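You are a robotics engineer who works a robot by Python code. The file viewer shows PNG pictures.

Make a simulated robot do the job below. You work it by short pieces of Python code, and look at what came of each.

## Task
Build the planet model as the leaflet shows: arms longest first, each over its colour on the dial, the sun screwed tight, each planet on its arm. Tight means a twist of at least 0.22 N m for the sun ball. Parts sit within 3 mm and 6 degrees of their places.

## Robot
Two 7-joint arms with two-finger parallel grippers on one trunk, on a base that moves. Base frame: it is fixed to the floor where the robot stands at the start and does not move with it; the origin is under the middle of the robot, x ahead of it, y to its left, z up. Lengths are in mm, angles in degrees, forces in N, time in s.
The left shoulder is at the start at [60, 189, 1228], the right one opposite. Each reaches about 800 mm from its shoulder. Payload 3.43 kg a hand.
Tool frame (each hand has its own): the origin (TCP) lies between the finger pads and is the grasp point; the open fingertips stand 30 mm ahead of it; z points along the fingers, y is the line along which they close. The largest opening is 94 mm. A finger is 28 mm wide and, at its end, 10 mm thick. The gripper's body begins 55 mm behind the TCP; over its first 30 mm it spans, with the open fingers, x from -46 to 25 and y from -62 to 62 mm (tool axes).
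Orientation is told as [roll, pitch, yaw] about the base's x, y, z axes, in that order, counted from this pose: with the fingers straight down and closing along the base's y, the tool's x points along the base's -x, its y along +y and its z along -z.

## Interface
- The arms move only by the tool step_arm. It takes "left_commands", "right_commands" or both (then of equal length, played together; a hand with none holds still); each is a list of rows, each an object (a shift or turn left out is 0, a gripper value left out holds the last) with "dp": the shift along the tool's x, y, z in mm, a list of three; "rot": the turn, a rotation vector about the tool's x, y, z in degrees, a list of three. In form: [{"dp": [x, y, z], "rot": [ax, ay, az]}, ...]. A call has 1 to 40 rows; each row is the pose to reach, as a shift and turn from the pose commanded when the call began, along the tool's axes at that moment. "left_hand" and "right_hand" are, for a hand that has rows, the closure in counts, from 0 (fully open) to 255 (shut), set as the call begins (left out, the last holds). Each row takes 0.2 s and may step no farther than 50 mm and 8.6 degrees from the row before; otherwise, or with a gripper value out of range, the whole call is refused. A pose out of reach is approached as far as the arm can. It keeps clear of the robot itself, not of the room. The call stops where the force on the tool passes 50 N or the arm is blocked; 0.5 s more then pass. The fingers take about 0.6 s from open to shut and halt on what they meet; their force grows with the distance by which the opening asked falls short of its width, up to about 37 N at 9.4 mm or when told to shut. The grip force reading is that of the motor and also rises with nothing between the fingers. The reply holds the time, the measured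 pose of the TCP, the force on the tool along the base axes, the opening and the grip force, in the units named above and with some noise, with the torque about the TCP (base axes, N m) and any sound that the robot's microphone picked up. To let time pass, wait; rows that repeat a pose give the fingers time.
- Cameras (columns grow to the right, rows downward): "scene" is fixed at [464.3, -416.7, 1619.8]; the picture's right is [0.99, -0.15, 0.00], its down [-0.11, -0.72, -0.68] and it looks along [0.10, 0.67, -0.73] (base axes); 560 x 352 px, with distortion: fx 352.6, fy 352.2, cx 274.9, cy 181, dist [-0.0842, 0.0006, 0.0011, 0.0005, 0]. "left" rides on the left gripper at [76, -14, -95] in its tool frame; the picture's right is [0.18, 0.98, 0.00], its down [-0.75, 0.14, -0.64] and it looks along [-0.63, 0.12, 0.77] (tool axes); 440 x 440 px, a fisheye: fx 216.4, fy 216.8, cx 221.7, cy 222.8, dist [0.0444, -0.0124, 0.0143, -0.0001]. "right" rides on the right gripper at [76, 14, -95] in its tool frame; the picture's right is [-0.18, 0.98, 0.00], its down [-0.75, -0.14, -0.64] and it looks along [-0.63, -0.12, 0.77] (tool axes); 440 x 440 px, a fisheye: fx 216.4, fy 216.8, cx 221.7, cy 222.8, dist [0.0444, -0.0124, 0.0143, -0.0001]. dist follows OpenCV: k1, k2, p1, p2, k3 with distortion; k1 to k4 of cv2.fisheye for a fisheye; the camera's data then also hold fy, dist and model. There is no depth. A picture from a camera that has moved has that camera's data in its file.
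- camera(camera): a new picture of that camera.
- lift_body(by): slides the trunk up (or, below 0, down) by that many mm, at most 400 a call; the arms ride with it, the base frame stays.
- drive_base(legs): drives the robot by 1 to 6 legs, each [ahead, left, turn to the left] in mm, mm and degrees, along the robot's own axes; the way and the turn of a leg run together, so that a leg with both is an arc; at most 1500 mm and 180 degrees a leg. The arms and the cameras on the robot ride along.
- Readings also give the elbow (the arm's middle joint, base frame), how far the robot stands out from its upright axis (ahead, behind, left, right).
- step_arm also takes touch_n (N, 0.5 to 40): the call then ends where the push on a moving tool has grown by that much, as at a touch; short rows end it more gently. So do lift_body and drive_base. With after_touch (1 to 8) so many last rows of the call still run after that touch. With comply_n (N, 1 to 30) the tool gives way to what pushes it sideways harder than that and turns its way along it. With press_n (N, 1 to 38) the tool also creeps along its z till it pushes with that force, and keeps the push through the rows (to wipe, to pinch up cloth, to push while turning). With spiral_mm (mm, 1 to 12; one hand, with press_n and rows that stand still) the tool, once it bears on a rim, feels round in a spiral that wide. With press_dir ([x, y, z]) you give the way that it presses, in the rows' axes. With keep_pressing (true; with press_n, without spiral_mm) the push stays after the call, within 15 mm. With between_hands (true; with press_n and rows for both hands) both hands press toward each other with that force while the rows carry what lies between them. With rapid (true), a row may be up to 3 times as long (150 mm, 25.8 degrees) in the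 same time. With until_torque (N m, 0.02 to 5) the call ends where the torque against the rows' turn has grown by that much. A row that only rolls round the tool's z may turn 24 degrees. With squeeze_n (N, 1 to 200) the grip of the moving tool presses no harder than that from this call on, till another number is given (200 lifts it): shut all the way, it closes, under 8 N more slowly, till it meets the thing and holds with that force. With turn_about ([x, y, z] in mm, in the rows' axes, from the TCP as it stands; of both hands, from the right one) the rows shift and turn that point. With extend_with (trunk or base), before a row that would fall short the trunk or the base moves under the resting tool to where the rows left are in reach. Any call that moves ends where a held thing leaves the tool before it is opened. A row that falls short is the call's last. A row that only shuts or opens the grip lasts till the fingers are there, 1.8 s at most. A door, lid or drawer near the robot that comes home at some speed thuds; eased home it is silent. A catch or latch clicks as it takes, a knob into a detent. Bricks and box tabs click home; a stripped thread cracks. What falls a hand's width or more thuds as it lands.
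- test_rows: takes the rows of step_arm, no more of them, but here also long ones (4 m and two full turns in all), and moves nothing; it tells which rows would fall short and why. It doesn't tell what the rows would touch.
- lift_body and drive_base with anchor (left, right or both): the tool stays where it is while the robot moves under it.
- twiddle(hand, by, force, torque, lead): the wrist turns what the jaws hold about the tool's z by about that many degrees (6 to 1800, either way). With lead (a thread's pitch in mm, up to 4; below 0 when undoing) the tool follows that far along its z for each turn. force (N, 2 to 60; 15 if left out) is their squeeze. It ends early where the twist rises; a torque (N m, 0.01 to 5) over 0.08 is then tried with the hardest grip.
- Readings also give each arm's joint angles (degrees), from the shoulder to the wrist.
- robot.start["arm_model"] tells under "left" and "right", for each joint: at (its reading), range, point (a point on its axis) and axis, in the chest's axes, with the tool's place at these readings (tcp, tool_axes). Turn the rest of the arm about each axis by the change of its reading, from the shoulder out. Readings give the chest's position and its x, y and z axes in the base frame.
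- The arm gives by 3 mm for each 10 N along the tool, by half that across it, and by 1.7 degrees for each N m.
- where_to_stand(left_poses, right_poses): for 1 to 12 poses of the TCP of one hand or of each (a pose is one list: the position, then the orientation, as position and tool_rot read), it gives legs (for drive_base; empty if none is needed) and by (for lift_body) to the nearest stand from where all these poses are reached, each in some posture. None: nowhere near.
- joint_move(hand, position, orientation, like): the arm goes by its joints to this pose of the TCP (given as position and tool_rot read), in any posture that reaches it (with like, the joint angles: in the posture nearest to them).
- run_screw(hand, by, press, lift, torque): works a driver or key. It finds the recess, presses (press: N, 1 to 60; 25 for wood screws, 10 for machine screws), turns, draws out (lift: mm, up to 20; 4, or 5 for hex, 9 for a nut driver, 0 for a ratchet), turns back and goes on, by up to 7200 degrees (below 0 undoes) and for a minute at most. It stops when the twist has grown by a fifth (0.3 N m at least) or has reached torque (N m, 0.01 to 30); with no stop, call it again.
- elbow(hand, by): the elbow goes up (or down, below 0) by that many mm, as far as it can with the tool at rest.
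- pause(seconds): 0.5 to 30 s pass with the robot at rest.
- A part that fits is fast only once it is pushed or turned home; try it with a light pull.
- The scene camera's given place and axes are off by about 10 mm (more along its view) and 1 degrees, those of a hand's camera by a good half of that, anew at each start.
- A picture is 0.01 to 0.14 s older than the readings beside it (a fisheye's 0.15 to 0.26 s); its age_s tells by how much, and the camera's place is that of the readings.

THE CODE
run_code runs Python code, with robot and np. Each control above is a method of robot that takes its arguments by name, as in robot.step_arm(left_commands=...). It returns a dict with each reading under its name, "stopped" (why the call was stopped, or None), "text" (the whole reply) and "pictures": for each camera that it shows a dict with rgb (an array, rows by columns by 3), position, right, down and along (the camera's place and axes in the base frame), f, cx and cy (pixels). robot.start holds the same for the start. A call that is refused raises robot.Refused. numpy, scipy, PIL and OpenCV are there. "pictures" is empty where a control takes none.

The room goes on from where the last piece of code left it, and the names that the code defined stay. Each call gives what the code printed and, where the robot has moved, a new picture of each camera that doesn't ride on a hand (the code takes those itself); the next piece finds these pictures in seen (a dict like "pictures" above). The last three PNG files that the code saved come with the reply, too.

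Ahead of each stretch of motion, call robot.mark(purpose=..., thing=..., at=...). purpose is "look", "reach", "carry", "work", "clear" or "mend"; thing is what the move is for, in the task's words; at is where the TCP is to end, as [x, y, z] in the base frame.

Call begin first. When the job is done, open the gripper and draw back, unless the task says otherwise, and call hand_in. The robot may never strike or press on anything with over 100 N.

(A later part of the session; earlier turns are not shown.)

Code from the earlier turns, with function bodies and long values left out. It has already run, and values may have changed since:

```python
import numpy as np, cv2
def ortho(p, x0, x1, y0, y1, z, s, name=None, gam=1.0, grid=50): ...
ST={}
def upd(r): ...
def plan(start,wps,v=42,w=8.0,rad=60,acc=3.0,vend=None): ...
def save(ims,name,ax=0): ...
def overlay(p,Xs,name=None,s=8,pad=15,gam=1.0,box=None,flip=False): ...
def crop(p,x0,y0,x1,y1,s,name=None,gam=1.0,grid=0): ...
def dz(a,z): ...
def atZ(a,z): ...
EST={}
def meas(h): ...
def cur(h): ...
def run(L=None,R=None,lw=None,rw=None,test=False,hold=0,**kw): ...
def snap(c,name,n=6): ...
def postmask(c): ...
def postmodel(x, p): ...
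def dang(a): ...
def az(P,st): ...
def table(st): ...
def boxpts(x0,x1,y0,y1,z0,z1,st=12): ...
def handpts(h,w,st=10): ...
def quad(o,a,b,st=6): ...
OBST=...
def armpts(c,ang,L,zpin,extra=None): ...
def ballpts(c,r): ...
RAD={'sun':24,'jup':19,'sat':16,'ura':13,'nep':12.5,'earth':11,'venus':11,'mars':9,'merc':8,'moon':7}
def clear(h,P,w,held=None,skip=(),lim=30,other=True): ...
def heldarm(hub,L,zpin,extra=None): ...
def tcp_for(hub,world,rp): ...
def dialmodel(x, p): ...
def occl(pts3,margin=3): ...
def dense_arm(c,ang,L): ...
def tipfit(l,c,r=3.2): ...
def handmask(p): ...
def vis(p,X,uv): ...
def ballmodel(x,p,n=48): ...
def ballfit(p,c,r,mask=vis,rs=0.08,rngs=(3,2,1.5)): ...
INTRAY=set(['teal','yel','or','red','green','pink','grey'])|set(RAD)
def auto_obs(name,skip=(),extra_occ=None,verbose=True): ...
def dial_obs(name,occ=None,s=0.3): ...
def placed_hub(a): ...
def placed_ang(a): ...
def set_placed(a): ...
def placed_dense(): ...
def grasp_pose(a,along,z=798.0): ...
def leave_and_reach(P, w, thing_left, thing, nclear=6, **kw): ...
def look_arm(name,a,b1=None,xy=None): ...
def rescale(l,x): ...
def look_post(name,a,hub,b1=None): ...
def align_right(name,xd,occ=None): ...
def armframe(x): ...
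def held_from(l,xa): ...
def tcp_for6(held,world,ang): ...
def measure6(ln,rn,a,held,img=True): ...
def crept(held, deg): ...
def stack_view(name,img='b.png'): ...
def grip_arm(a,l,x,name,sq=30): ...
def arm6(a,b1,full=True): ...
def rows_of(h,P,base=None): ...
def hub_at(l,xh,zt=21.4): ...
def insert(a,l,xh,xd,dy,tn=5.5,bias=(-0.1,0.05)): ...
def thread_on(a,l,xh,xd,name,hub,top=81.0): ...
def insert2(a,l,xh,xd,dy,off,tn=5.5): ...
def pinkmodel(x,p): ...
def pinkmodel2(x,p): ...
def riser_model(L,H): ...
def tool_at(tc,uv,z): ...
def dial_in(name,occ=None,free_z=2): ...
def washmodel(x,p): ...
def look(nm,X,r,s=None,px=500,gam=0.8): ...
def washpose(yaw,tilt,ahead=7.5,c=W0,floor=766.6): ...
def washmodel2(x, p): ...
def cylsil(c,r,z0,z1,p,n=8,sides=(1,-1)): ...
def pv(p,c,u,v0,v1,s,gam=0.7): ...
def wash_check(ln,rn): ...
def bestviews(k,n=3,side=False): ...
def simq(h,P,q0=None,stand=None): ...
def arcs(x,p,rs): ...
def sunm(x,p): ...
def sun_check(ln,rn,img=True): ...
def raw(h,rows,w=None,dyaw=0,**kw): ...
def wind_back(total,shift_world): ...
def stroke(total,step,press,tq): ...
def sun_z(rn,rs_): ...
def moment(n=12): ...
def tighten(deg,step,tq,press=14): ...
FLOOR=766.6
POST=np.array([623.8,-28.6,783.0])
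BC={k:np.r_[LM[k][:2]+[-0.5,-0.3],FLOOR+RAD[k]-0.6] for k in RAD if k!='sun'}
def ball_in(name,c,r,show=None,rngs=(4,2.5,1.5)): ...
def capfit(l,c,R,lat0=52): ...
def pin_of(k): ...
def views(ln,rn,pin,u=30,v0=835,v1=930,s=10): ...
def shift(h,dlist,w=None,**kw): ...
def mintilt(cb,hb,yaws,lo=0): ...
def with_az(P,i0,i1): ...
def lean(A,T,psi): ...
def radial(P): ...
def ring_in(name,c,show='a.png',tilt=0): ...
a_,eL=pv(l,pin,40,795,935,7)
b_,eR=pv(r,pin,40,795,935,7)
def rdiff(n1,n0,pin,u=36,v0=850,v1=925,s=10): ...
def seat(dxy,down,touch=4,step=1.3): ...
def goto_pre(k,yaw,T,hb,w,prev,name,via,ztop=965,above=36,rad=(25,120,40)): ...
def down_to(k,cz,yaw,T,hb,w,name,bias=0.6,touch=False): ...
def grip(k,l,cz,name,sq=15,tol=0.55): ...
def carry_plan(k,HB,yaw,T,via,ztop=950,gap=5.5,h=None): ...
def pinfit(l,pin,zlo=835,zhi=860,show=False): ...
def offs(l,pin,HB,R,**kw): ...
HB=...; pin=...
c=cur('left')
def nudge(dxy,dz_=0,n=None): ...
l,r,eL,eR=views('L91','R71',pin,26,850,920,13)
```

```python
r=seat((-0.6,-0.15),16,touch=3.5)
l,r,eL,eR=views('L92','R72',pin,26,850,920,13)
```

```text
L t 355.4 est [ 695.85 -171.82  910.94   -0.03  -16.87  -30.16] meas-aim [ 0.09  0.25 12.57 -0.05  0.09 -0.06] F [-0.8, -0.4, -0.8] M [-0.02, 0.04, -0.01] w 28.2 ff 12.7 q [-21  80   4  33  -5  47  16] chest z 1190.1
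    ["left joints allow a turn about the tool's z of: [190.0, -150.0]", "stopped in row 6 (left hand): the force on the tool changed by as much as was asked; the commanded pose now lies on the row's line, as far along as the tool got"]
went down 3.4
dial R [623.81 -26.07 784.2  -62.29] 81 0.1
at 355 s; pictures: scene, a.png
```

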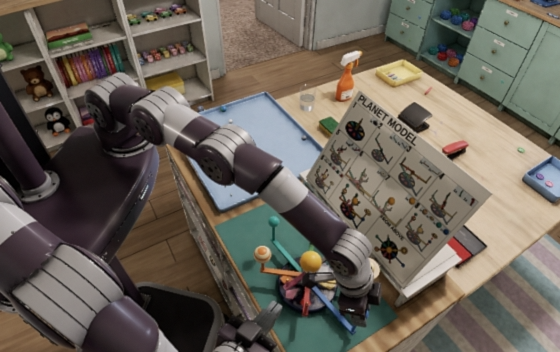

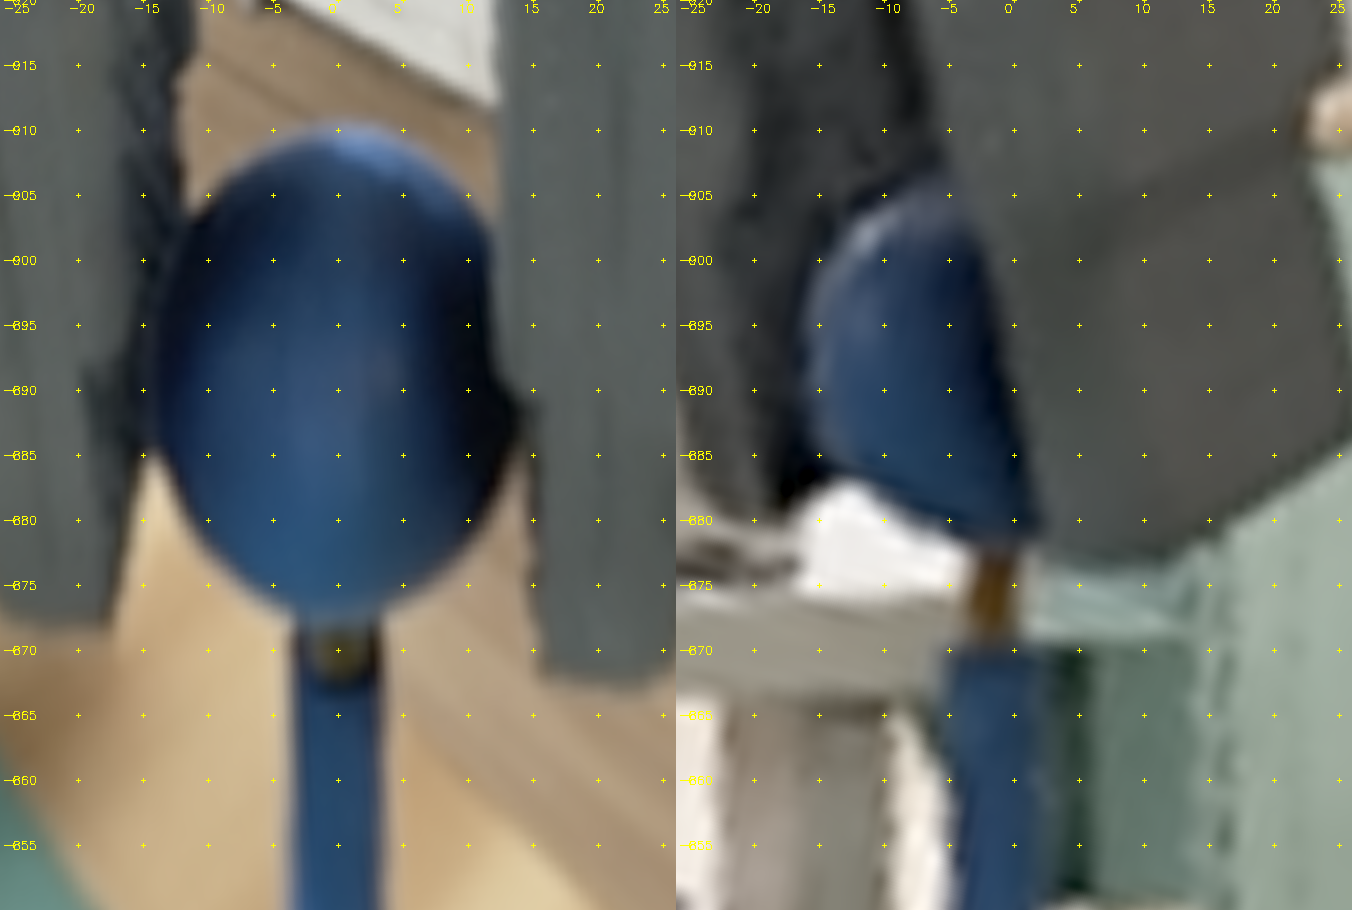

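```python
r=seat((0,0),11,touch=4,step=1.1)
l,r,eL,eR=views('L93','R73',pin,26,850,920,13)
```

```text
L t 358.2 est [ 695.96 -171.87  903.09   -0.02  -16.84  -30.17] meas-aim [ 0.41 -0.19  3.14  0.02  0.07 -0.01] F [0.0, 1.6, 0.7] M [0.03, 0.01, 0.02] w 28.2 ff 12.5 q [-21  82   3  32  -5  47  17] chest z 1190.1
    ["left joints allow a turn about the tool's z of: [190.0, -150.0]", "stopped in row 11 (left hand): the force on the tool changed by as much as was asked; the commanded pose now lies on the row's line, as far along as the tool got"]
went down 7.9
dial R [623.84 -26.27 784.1  -62.24] 81 0.08
at 358 s; pictures: scene, a.png
```

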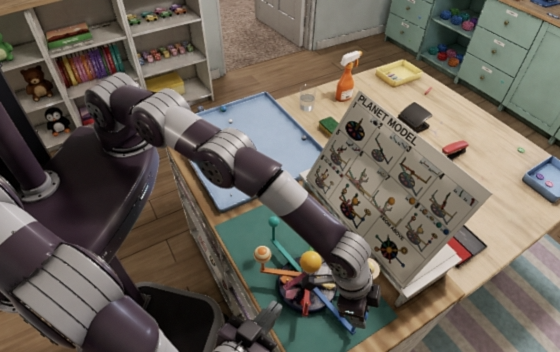

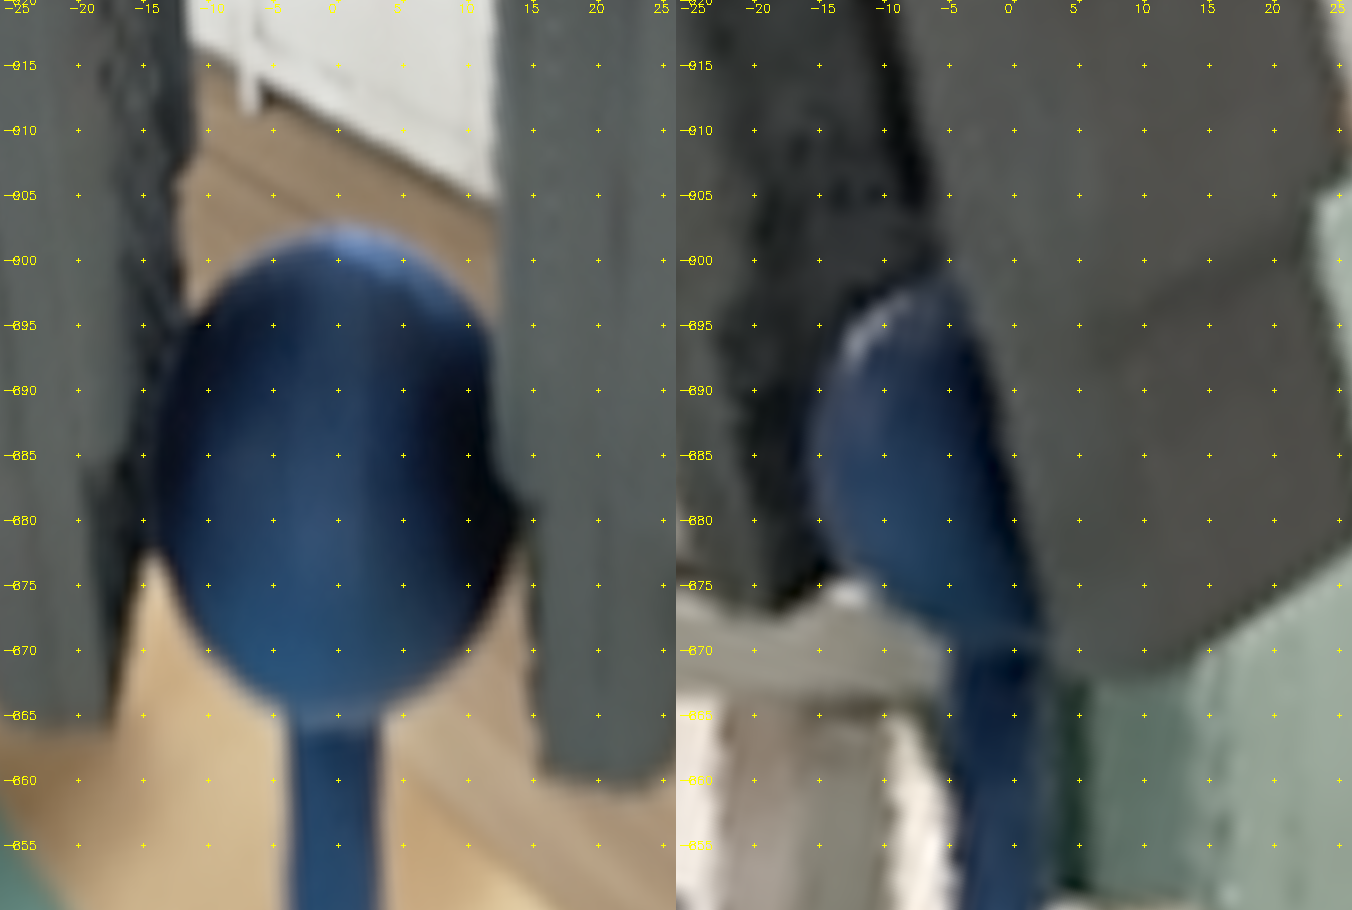

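```python
OBST['nep']=ballpts(pin+[0,0,6],14.5)
BC['moon'][:2]=[481.0,689.2]
HM=np.array([0,0,23.2])
P,ok=goto_pre('moon',58,0,HM,42,'Neptune','Moon',[610,130,968],ztop=972,above=32); print(np.round(P[:9]))
if ok:
    leave_and_reach(P,42,'Neptune','Moon',hold=1)
    l,cz=ball_in('L94',BC['moon'],RAD['moon'],None,rngs=(5,3,1.5)); overlay(l,ballmodel(np.r_[cz,7.4],l)[0],'a.png',5,70,0.8)
```

```text
clearance 27 rows {'moon': (24.9, 27), 'arm_blue': (17.6, 1), 'sun': (31.3, 8), 'nep': (6.6, 1)}
27 rows every row is in reach
J5 [-4 -2 -1  0  0  0  0  0  0  0  0  0  0  0  0  0  0  0  0  0  0  0  0  0  0  0  0]
[[ 696. -172.  910.   -1.  -17.  -30.]
 [ 696. -172.  930.   -2.  -17.  -30.]
 [ 695. -168.  963.   -3.  -16.  -29.]
 [ 684. -131.  971.   -4.  -15.  -24.]
 [ 673.  -92.  971.   -5.  -14.  -18.]
 [ 662.  -53.  970.   -5.  -12.  -12.]
 [ 651.  -13.  970.   -5.  -11.   -6.]
 [ 640.   26.  969.   -5.  -10.   -1.]
 [ 629.   65.  968.   -5.   -9.    4.]]
L t 358.8 est [ 695.91 -172.03  902.9     0.07  -16.92  -30.19] meas-aim [-0.25 -0.75 -0.85  0.29 -0.28 -0.06] F [0.0, -0.4, -0.4] M [0.02, -0.04, 0.01] w 42.5 ff 0.2 q [-21  81   4  32  -6  46  17] chest z 1190.1
    ['left_mean force: [-0.18, 0.57, -0.04]', 'right_mean force: [0.15, 0.14, -0.25]', "left joints allow a turn about the tool's z of: [190.0, -150.0]"]
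L t 365.4 est [480.62 689.15 825.29  -0.07   0.08  58.07] meas-aim [-0.39 -0.05 -3.4  -0.12  0.14  0.12] F [-0.1, 0.2, -0.2] M [0.04, 0.01, 0.03] w 42.5 ff 0.0 q [82 67 20 54  0 38 -2] chest z 1190.2
    ["left joints allow a turn about the tool's z of: [170.0, -170.0]"]
L94 ball [481.69 688.52 773.4 ] r 8.35 48 0.18 0.92 tool [-0.1  -1.18 51.89]
at 365 s; pictures: scene, a.png
```

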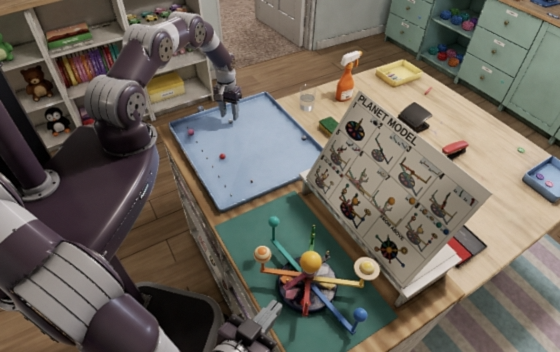

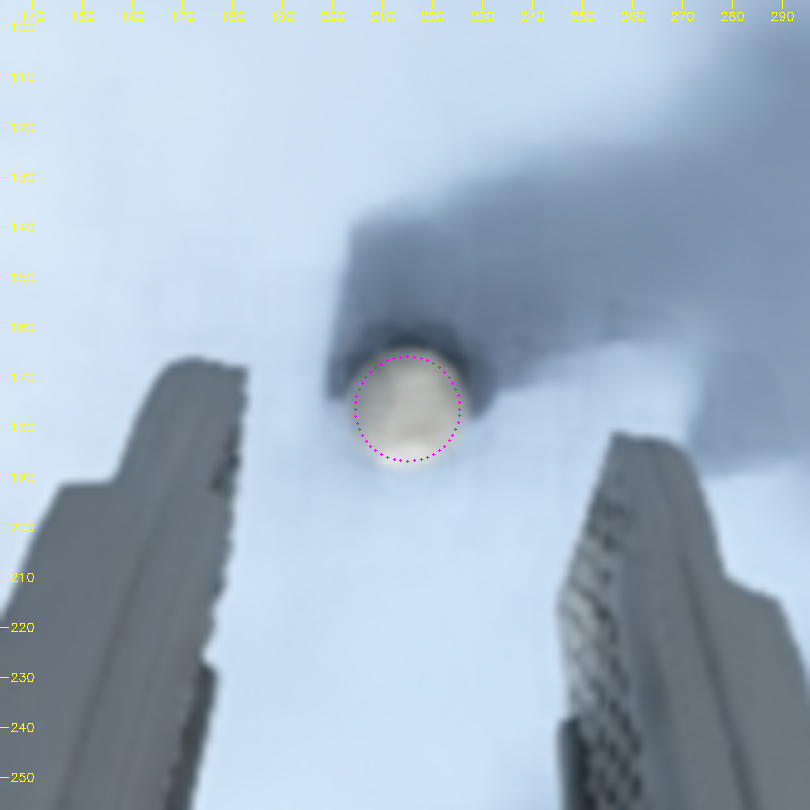

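```python
RAD['moon']=8.3; d_=cz-l['position']; cz=l['position']+d_*(774.3-l['position'][2])/d_[2]
HM=np.array([0,0,22.3])
l,cz=down_to('moon',cz,58,0,HM,30,'L95',bias=0.2,touch=True)
```

```text
L t 368.2 est [480.75 688.09 796.4    0.03   0.03  58.05] meas-aim [-1.11 -0.2   2.8   0.07  0.07  0.12] F [-0.6, -0.8, 0.8] M [0.01, -0.06, 0.01] w 29.5 ff 0.5 q [82 72 20 51  0 37 -1] chest z 1190.2
    ["left joints allow a turn about the tool's z of: [170.0, -170.0]", "stopped in row 9 (left hand): the force on the tool changed by as much as was asked; the commanded pose now lies on the row's line, as far along as the tool got"]
L95 ball [481.12 689.5  774.3 ] r 8.42 45 0.23 0.82 tool [-1.41  0.42 22.1 ]
at 368 s; pictures: scene, a.png
```

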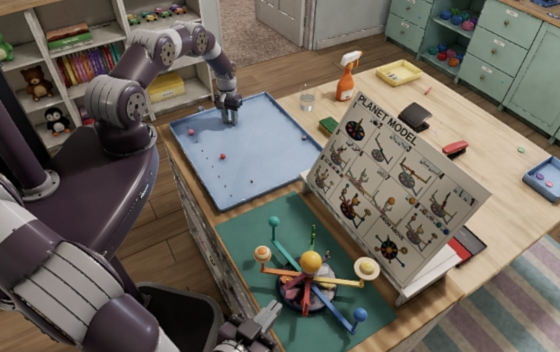

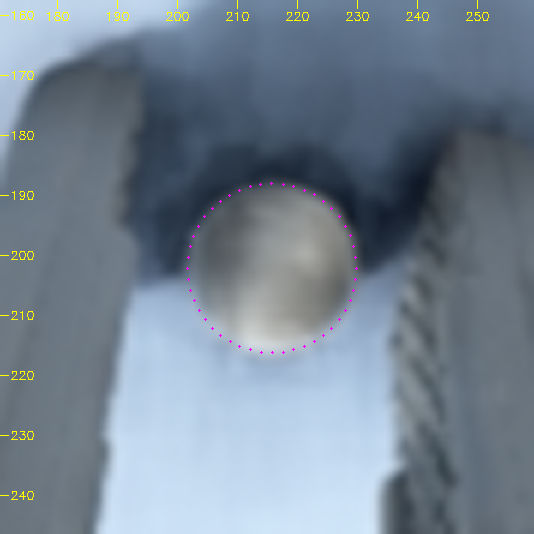

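```python
l,cz,HB=grip('moon',l,cz,'L96')
P,pin,ok=carry_plan('moon',HB,60,0,[610,290,935],ztop=945,gap=6)
if ok and 13<ST['left_width']<18:
    robot.mark(purpose='carry',thing='Moon',at=[float(v) for v in P[-1][:3]-[0,0,14]])
    run(P,hold=2)
    l,r,eL,eR=views('L97','R74',pin,22,845,915,13); print(eL,eR); offs(l,pin,HB,8.3,zlo=848,zhi=862)
```

```text
L t 369.6 est [480.33 687.72 796.19  -0.01   0.04  58.06] meas-aim [-1.23 -1.08 -0.62 -0.12  0.04  0.03] F [-0.2, 1.2, 0.4] M [0.07, 0.07, 0.0] w 15.3 ff 13.3 q [82 72 20 51  0 37 -2] chest z 1190.2
    ['left_mean force: [0.09, 0.44, 0.54]', 'right_mean force: [0.17, -0.08, -0.05]', "left joints allow a turn about the tool's z of: [170.0, -170.0]"]
L96 ball [480.96 688.8  774.3 ] r 8.24 17 0.05 1.0 tool [-1.27  0.04 21.89]
clearance 20 rows {'arm_green': (7.9, 20)}
20 rows every row is in reach
J5 [0 0 0 0 0 0 0 0 0 0 0 0 0 0 0 0 0 0 0 0]
L t 375.1 est [656.25  75.9  912.24  -0.04  -0.04  59.99] meas-aim [-0.35 -0.26 -1.76 -0.07 -0.07 -0.02] F [0.0, 0.2, -0.9] M [-0.02, 0.02, 0.02] w 15.3 ff 13.5 q [ 0 46 26 72  0 36 83] chest z 1189.7
    ['left_mean force: [-0.16, 0.23, -0.24]', 'right_mean force: [-0.11, 0.14, -0.02]', "left joints allow a turn about the tool's z of: [250.0, -90.0]"]
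dial R [623.82 -26.8  784.02 -62.29] 81 0.08
[ 0.93 -0.38  0.  ] [ 0.8 -0.6  0. ]
pin [658.42  77.61   3.35] 18 0.03 | ball [656.87  77.03 890.35] moved in hand [-0.39 -0.29 -0.24] 8.61 | ball-pin [-1.55 -0.58]
at 375 s; pictures: scene, a.png, b.png
```

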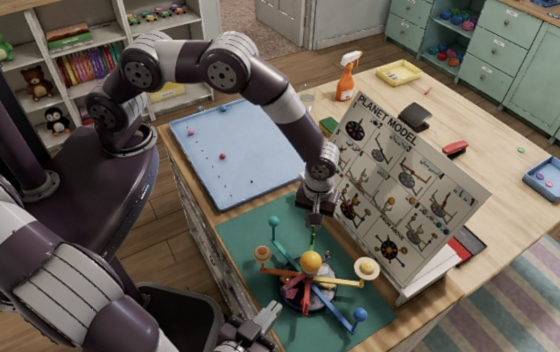

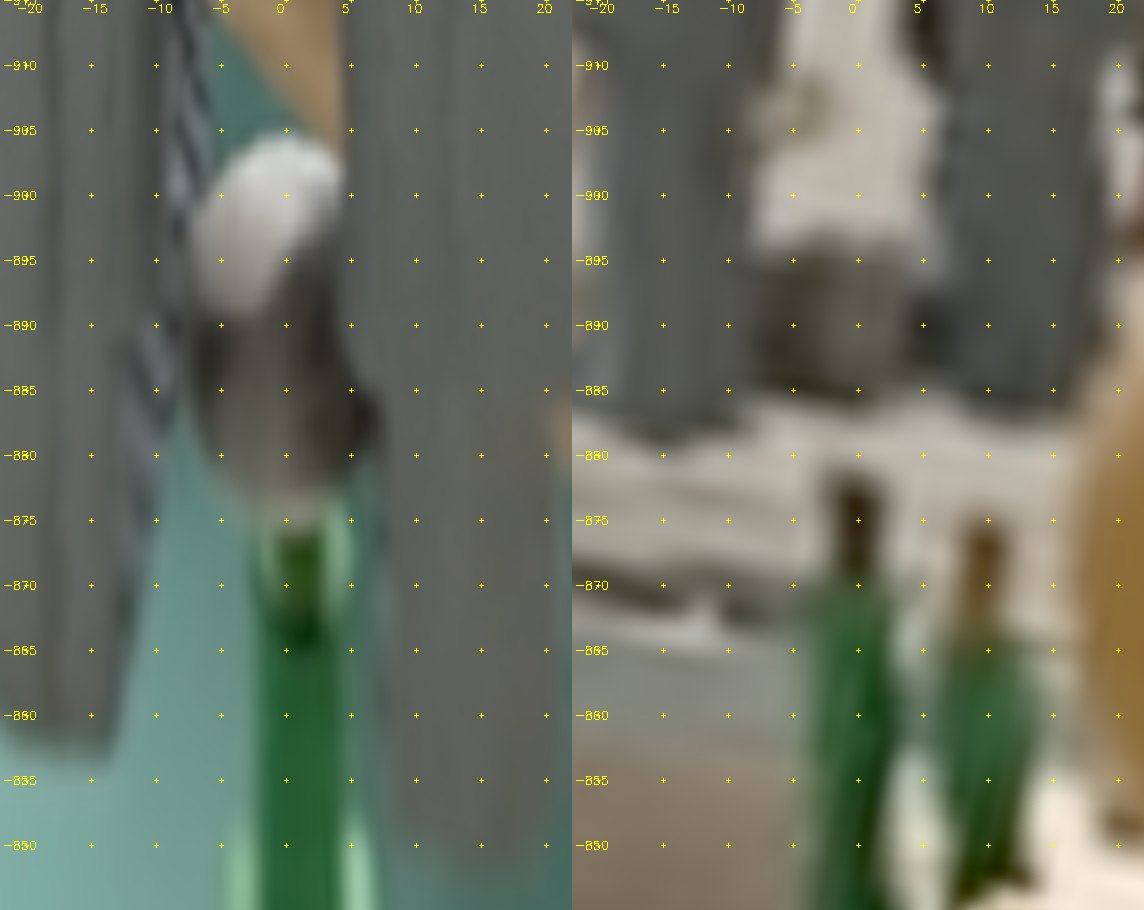

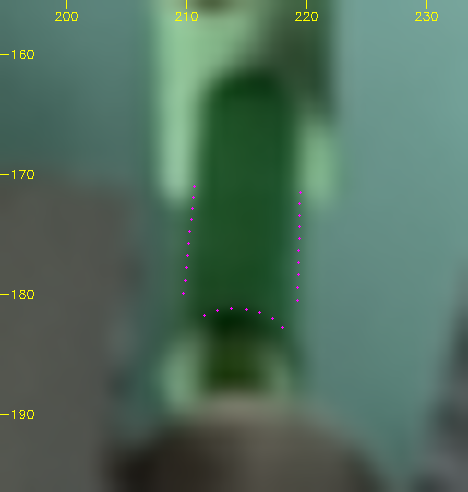

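```python
nudge((1.4,0.2),-1.2)
l,r,eL,eR=views('L98','R75',pin,22,855,910,14); offs(l,pin,HB,8.3,zlo=850,zhi=862)
```

```text
L t 376.5 est [657.95  75.95 911.47  -0.06  -0.05  59.99] meas-aim [ 0.61 -0.32  0.9  -0.06 -0.    0.01] F [0.0, 0.0, 1.1] M [0.0, 0.02, -0.02] w 15.3 ff 14.0 q [ 0 46 26 72  0 36 83] chest z 1189.7
    ['left_mean force: [0.15, -0.1, 0.14]', 'right_mean force: [-0.25, 0.06, -0.33]', "left joints allow a turn about the tool's z of: [250.0, -90.0]"]
dial R [623.83 -26.69 784.04 -62.2 ] 80 0.08
pin [658.35  76.3    3.22] 24 0.1 | ball [658.57  77.07 889.59] moved in hand [-0.43 -0.25 -0.27] 8.57 | ball-pin [0.23 0.78]
at 377 s; pictures: scene, a.png, b.png
```

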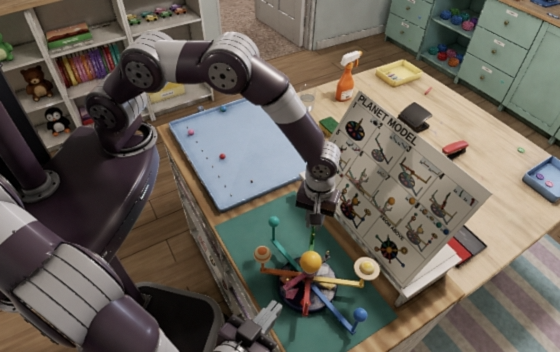

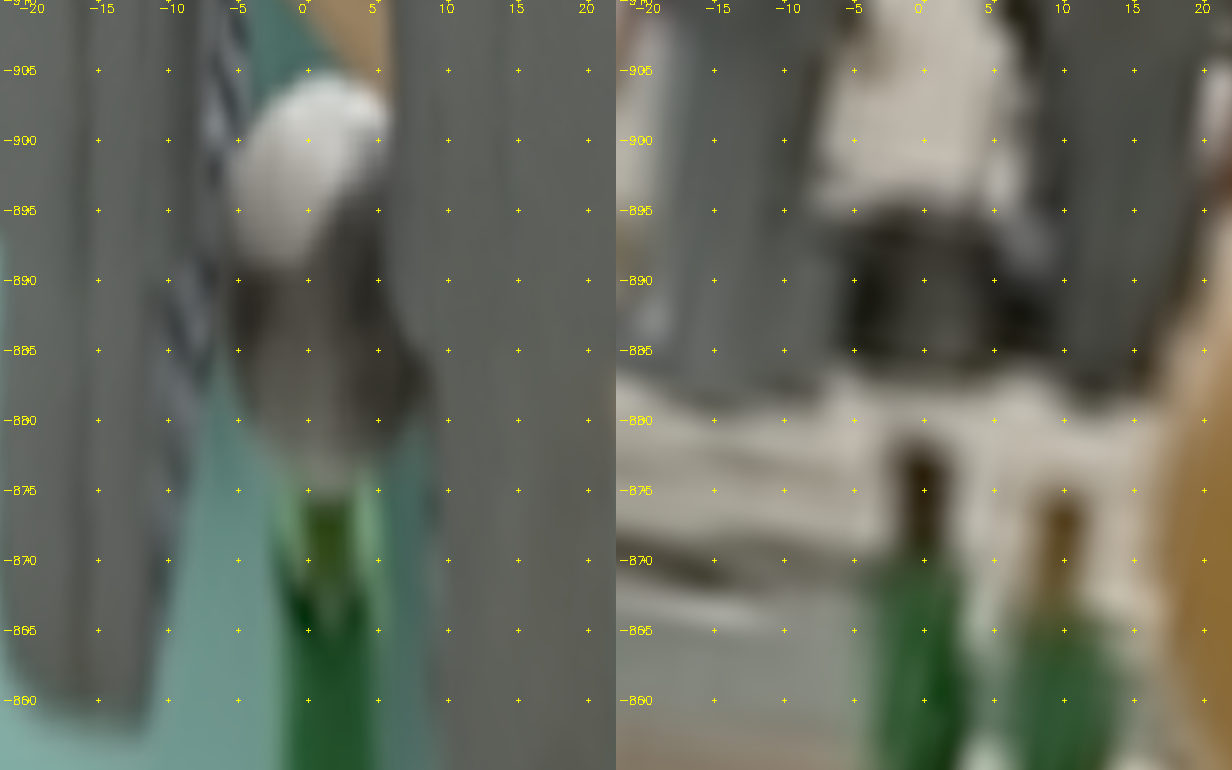

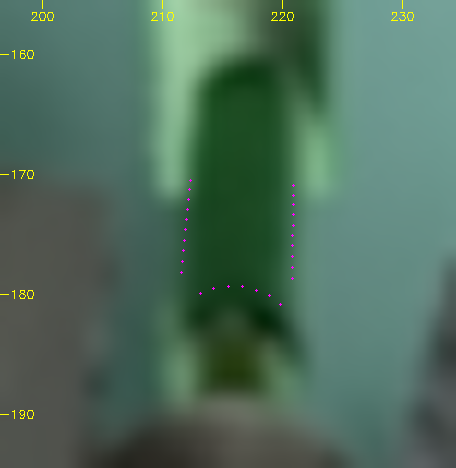

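```python
r=seat((-0.15,-0.2),15,touch=4.5)
l,r,eL,eR=views('L99','R76',pin,22,850,905,14)
```

```text
L t 380.1 est [658.16  76.12 898.85  -0.08  -0.03  59.99] meas-aim [ 0.62  0.52  2.39 -0.05  0.05 -0.01] F [-0.3, -0.8, -0.2] M [-0.05, -0.01, 0.0] w 15.3 ff 13.4 q [ 0 48 26 71  0 35 83] chest z 1189.7
    ["left joints allow a turn about the tool's z of: [250.0, -90.0]", "stopped in row 13 (left hand): the force on the tool changed by as much as was asked; the commanded pose now lies on the row's line, as far along as the tool got"]
went down 12.6
dial R [623.72 -26.53 784.15 -62.21] 80 0.09
at 380 s; pictures: scene, a.png
```

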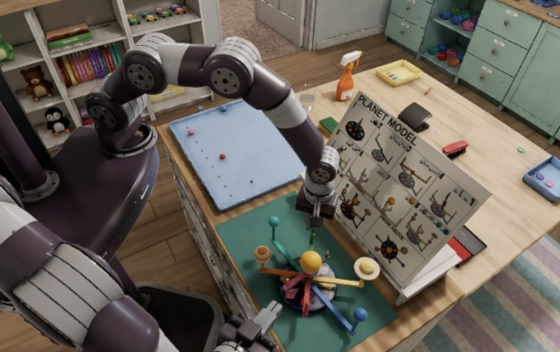

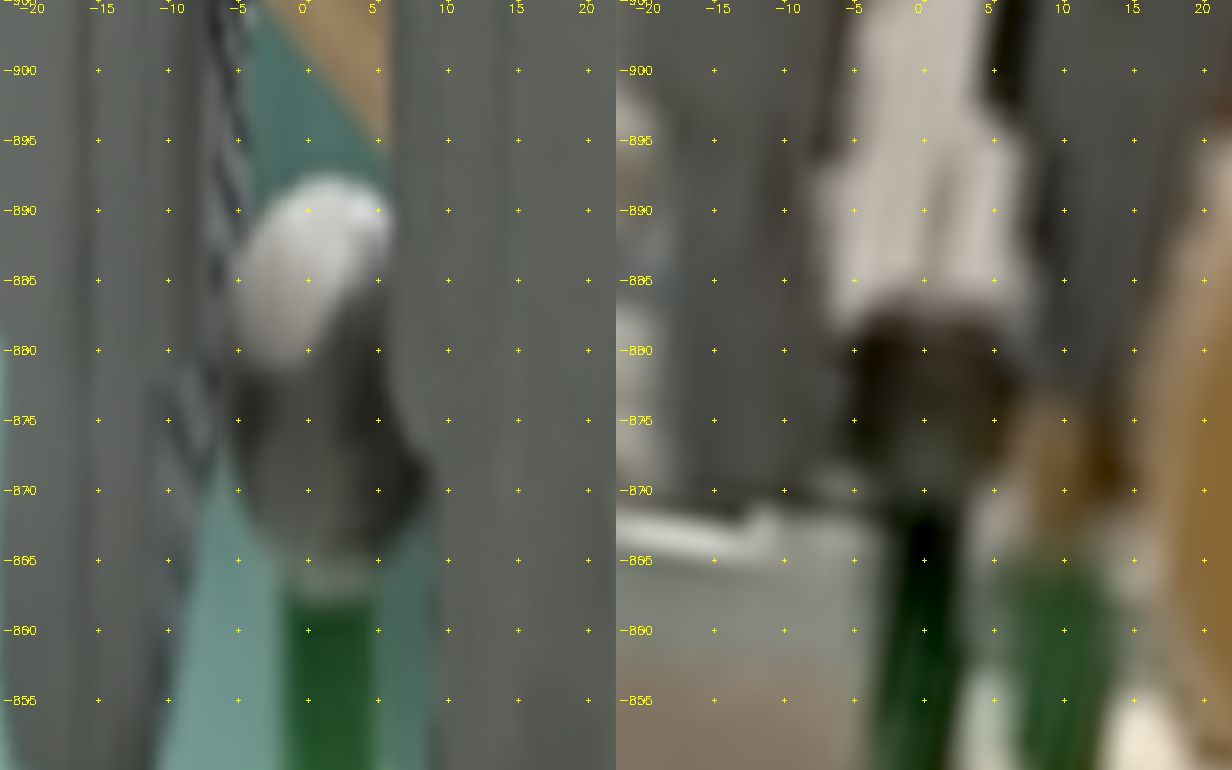

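```python
OBST['moon']=ballpts(pin+[0,0,-0.5],8.3)
HMe=np.array([-4,0,23.5])
P,ok=goto_pre('merc',21.3,10,HMe,31,'Moon','Mercury',[600,300,935],ztop=945,above=32,rad=(25,90,40)); print(np.round(P))
```

```text
clearance 17 rows {'arm_green': (10.7, 1), 'merc': (20.0, 17), 'moon': (6.0, 1)}
17 rows every row is in reach
J5 [0 0 0 0 0 0 0 0 0 0 0 0 0 0 1 2 2]
[[658.  76. 906.  -0.  -0.  60.]
 [658.  76. 926.  -0.  -0.  60.]
 [652. 100. 944.  -0.  -0.  58.]
 [642. 138. 942.  -1.  -0.  55.]
 [632. 177. 940.  -2.  -1.  51.]
 [622. 216. 939.  -3.  -2.  48.]
 [615. 256. 936.  -3.  -3.  44.]
 [616. 296. 931.  -3.  -4.  41.]
 [625. 335. 925.  -3.  -5.  38.]
 [640. 371. 917.  -2.  -6.  34.]
 [659. 405. 908.  -2.  -7.  31.]
 [679. 440. 899.  -1.  -8.  28.]
 [698. 474. 890.  -0.  -9.  25.]
 [716. 507. 877.   1. -10.  22.]
 [728. 527. 853.   1. -10.  21.]
 [733. 536. 836.   0. -10.  21.]
 [735. 539. 830.   0. -10.  21.]]
at 380 s; pictures: scene
```

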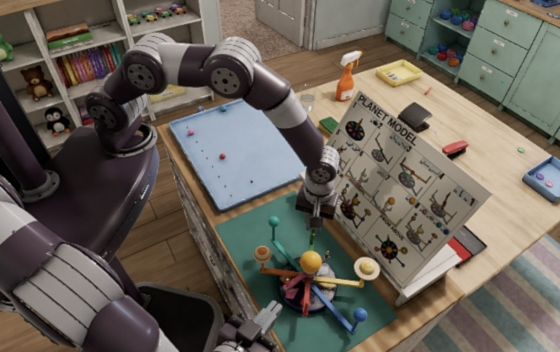

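```python
leave_and_reach(P,31,'Moon','Mercury',hold=1)
l,cz=ball_in('L100',BC['merc'],RAD['merc'],None,rngs=(5,3,1.5)); overlay(l,ballmodel(np.r_[cz,9.5],l)[0],'a.png',6,55,0.8)
ortho(l,700,790,500,590,FLOOR,9,'b.png',0.8,10); snap('right','R77');
```

```text
L t 380.6 est [658.21  76.11 898.87  -0.06  -0.02  59.98] meas-aim [ 0.2  -0.02  0.08  0.05  0.02 -0.02] F [0.4, -0.2, 0.4] M [0.04, -0.03, 0.0] w 30.5 ff 0.1 q [ 0 48 26 71  0 35 83] chest z 1189.7
    ['left_mean force: [0.09, -0.28, 0.05]', 'right_mean force: [0.25, 0.08, 0.05]', "left joints allow a turn about the tool's z of: [250.0, -90.0]"]
L t 385.3 est [734.7  540.55 831.18  -0.04 -10.04  21.36] meas-aim [ 0.13  1.41  1.35 -0.07 -0.06  0.1 ] F [-0.6, -0.3, 1.2] M [0.01, -0.02, -0.04] w 30.5 ff 0.1 q [ 52  80  11  38   2  40 -10] chest z 1191.2
    ["left joints allow a turn about the tool's z of: [160.0, -180.0]"]
L100 ball [743.29 542.91 775.5 ] r 9.45 47 0.17 0.85 tool [ 0.98 -0.9  56.37]
at 385 s; pictures: scene, a.png, b.png
```

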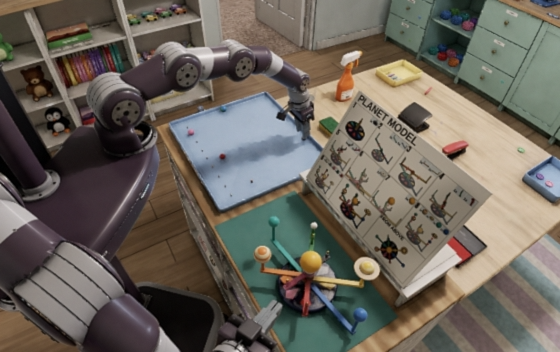

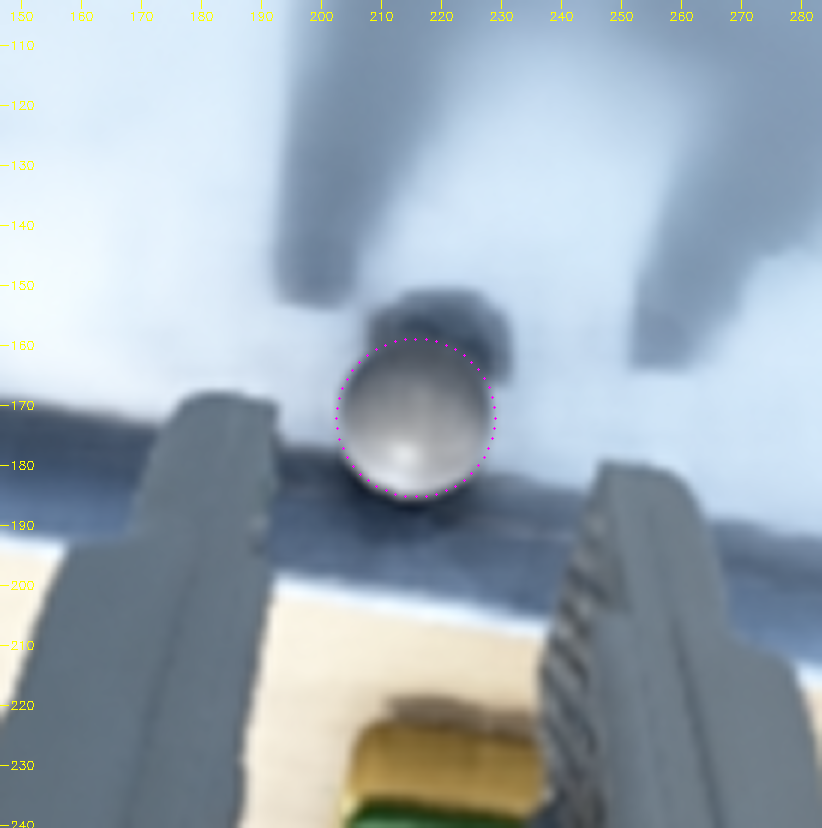

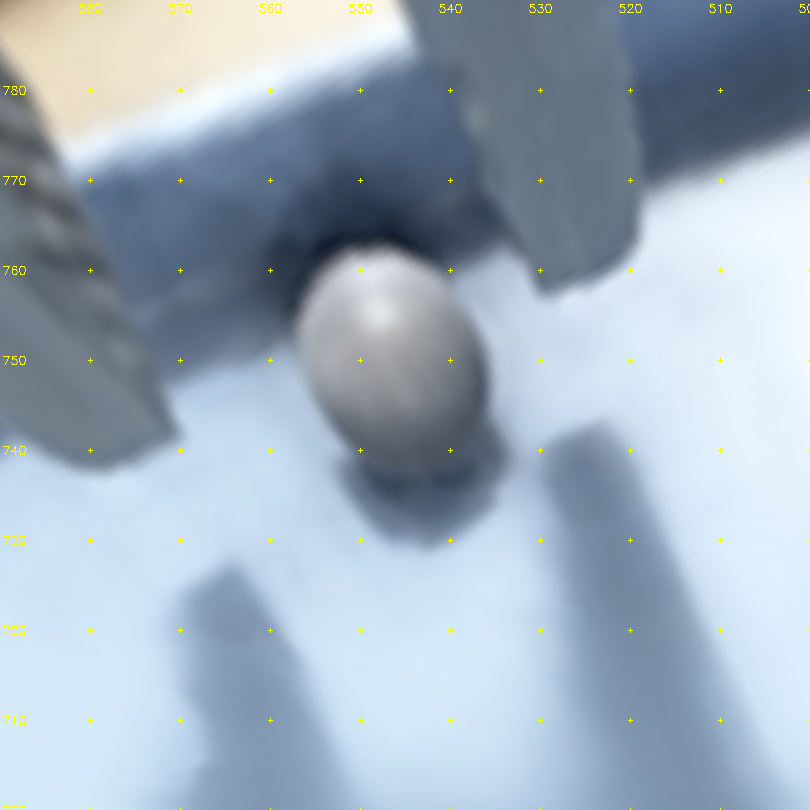

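```python
HMe=np.array([-3,0,23.7])
l,cz=down_to('merc',cz,21.3,10,HMe,None,'L101',bias=0.2,touch=True)
```

```text
L t 387.8 est [736.62 540.22 799.39  -0.01 -10.02  21.31] meas-aim [-0.02 -0.61  4.07 -0.02 -0.06  0.04] F [-0.3, 0.0, 0.4] M [0.02, -0.02, 0.01] w 30.5 ff 0.1 q [ 52  88   8  33   2  41 -10] chest z 1191.2
    ["left joints allow a turn about the tool's z of: [160.0, -180.0]", "stopped in row 10 (left hand): the force on the tool changed by as much as was asked; the commanded pose now lies on the row's line, as far along as the tool got"]
L101 ball [744.21 543.94 775.5 ] r 9.34 48 0.23 0.73 tool [-4.13  0.71 24.99]
at 388 s; pictures: scene, a.png
```

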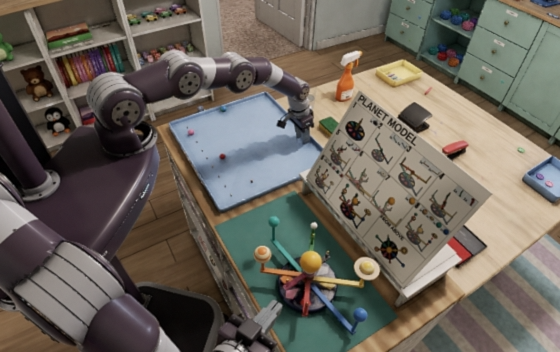

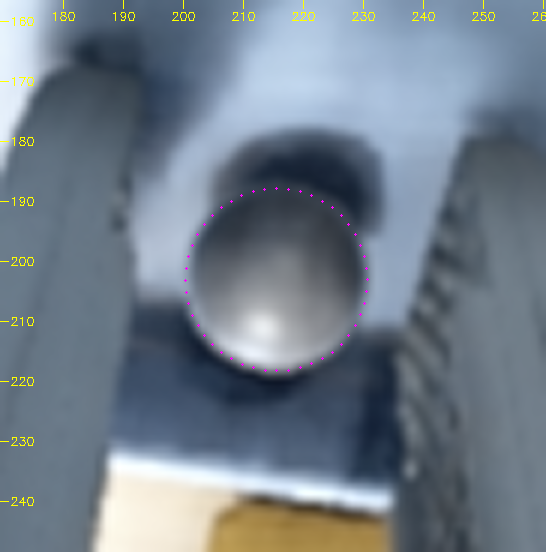

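```python
d_=cz-l['position']; cz=l['position']+d_*(776.2-l['position'][2])/d_[2]
l,cz,HB=grip('merc',l,cz,'L102',tol=0.75)
a,pin=pin_of('merc'); OBST.pop('merc',None); INTRAY.discard('merc'); c=cur('left'); pre=tcp_for(HB,pin+[0,0,9+7],[0,-10,27.5])
P=plan(c,[dz(c,65),np.r_[605,300,955,0,-10,24],np.r_[pre[:2]+[-3,16],965,0,-10,27.5],pre],rad=[35,90,28])
clear('left',P,19,ballpts(HB,9.5),lim=35); t=run(P,test=True); print(np.round(P)); print(np.round(simq('left',P)[:,4:6]).astype(int).T)
```

```text
L t 388.9 est [736.29 540.14 799.18  -0.    -9.96  21.34] meas-aim [-0.98 -0.24 -0.62  0.02  0.21  0.07] F [0.8, -0.6, 0.5] M [0.03, 0.01, 0.02] w 17.6 ff 12.1 q [ 52  88   8  33   2  41 -10] chest z 1191.2
    ['left_mean force: [0.07, -0.13, 0.48]', 'right_mean force: [-0.35, -0.12, -0.06]', "left joints allow a turn about the tool's z of: [160.0, -180.0]"]
L102 ball [743.36 542.96 776.2 ] r 9.68 20 0.09 1.0 tool [-3.51  0.05 23.95]
clearance 20 rows {'arm_grey': (8.7, 20), 'washer': (34.6, 20), 'sun': (15.7, 20)}
20 rows every row is in reach
[[736. 540. 806.  -0. -10.  21.]
 [736. 540. 826.  -0. -10.  21.]
 [733. 533. 857.  -0. -10.  21.]
 [717. 504. 878.  -0. -10.  22.]
 [699. 471. 890.  -0. -10.  22.]
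 [680. 438. 903.  -0. -10.  22.]
 [662. 405. 915.  -0. -10.  23.]
 [644. 372. 928.  -0. -10.  23.]
 [629. 337. 939.  -0. -10.  24.]
 [620. 299. 948.  -0. -10.  24.]
 [617. 260. 954.  -0. -10.  24.]
 [621. 220. 958.  -0. -10.  25.]
 [629. 181. 959.   0. -10.  25.]
 [637. 142. 960.   0. -10.  26.]
 [645. 104. 962.   0. -10.  26.]
 [653.  65. 963.   0. -10.  27.]
 [661.  26. 963.   0. -10.  27.]
 [665.   2. 942.   0. -10.  27.]
 [666.  -4. 923.   0. -10.  28.]
 [667.  -6. 917.   0. -10.  28.]]
[[  2   2   2   2   1   0  -2  -5  -9 -13 -15 -17 -17 -16 -15 -15 -14 -14 -14 -14]
 [ 42  41  39  33  27  23  20  17  15  15  17  19  22  26  30  34  39  40  39  39]]
at 389 s; pictures: scene, a.png
```

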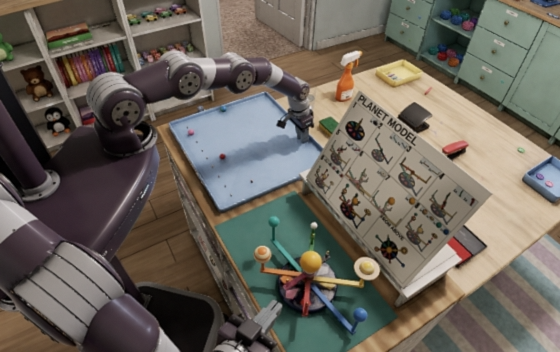

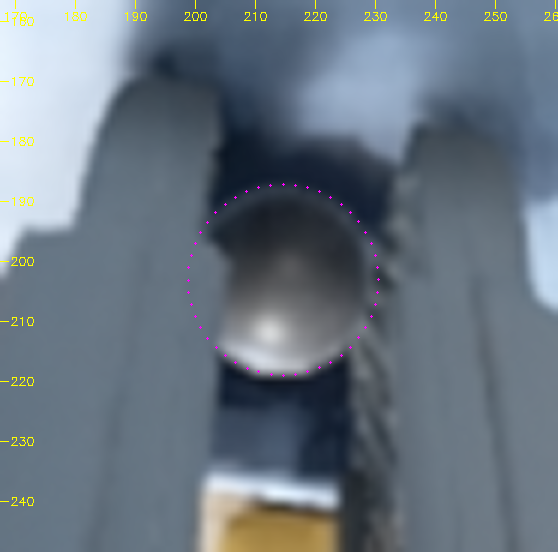

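```python
RAD['merc']=9.3
robot.mark(purpose='carry',thing='Mercury',at=[float(v) for v in P[-1][:3]-[0,0,15]])
run(P,hold=2)
l=snap('left','L103'); snap('right','R78'); r=align_right('R78',POST)
a_,eL=pv(l,pin,22,845,915,13); b_,eR=pv(r,pin,50,860,985,7); save([a_,b_[:,:]],'a.png',1); print(eL,eR); offs(l,pin,HB,9.3,zlo=858,zhi=864); crop(l,0,0,440,440,2,'c.png',0.8);
```

```text
L t 394.0 est [666.42  -6.38 917.59  -0.01 -10.05  27.56] meas-aim [-0.35 -0.08  0.67 -0.01 -0.09  0.1 ] F [-0.1, 0.3, -0.2] M [0.03, 0.01, -0.03] w 17.6 ff 12.1 q [-12  49  29  59 -14  39  73] chest z 1191.0
    ['left_mean force: [0.04, -0.15, -0.25]', 'right_mean force: [-0.15, 0.06, 0.05]', "left joints allow a turn about the tool's z of: [240.0, -100.0]"]
dial R [623.87 -26.7  784.08 -62.32] 81 0.11
Traceback (most recent call last):
  File "code161", line 5, in <module>
    a_,eL=pv(l,pin,22,845,915,13); b_,eR=pv(r,pin,50,860,985,7); save([a_,b_[:,:]],'a.png',1); print(eL,eR); offs(l,pin,HB,9.3,zlo=858,zhi=864); crop(l,0,0,440,440,2,'c.png',0.8);
                                                                 ~~~~^^^^^^^^^^^^^^^^^^^^^^^^
  File "code15", line 17, in save
    def save(ims,name,ax=0): Image.fromarray(np.concatenate(ims,ax)).save(name)
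                                             ~~~~~~~~~~~~~~^^^^^^^^
ValueError: all the input array dimensions except for the concatenation axis must match exactly, but along dimension 0, the array at index 0 has size 910 and the array at index 1 has size 875
at 394 s; pictures: scene
```

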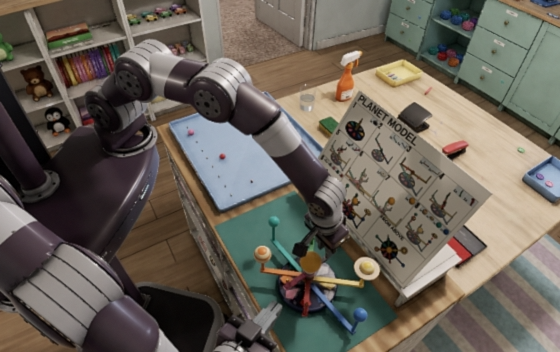

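```python
a_,eL=pv(l,pin,22,845,915,13); b_,eR=pv(r,pin,60,850,980,7); save([a_,b_],'a.png',1); print(eL,eR); offs(l,pin,HB,9.3,zlo=858,zhi=864); crop(l,0,0,440,440,2,'c.png',0.8);
```

```text
[ 0.56 -0.83  0.  ] [ 0.68 -0.73  0.  ]
pin [674.14  -2.61   3.48] 27 0.05 | ball [673.16  -2.8  894.62] moved in hand [-0.33 -0.03 -0.23] 9.3 | ball-pin [-0.98 -0.2 ]
at 394 s; pictures: a.png, b.png, c.png
```

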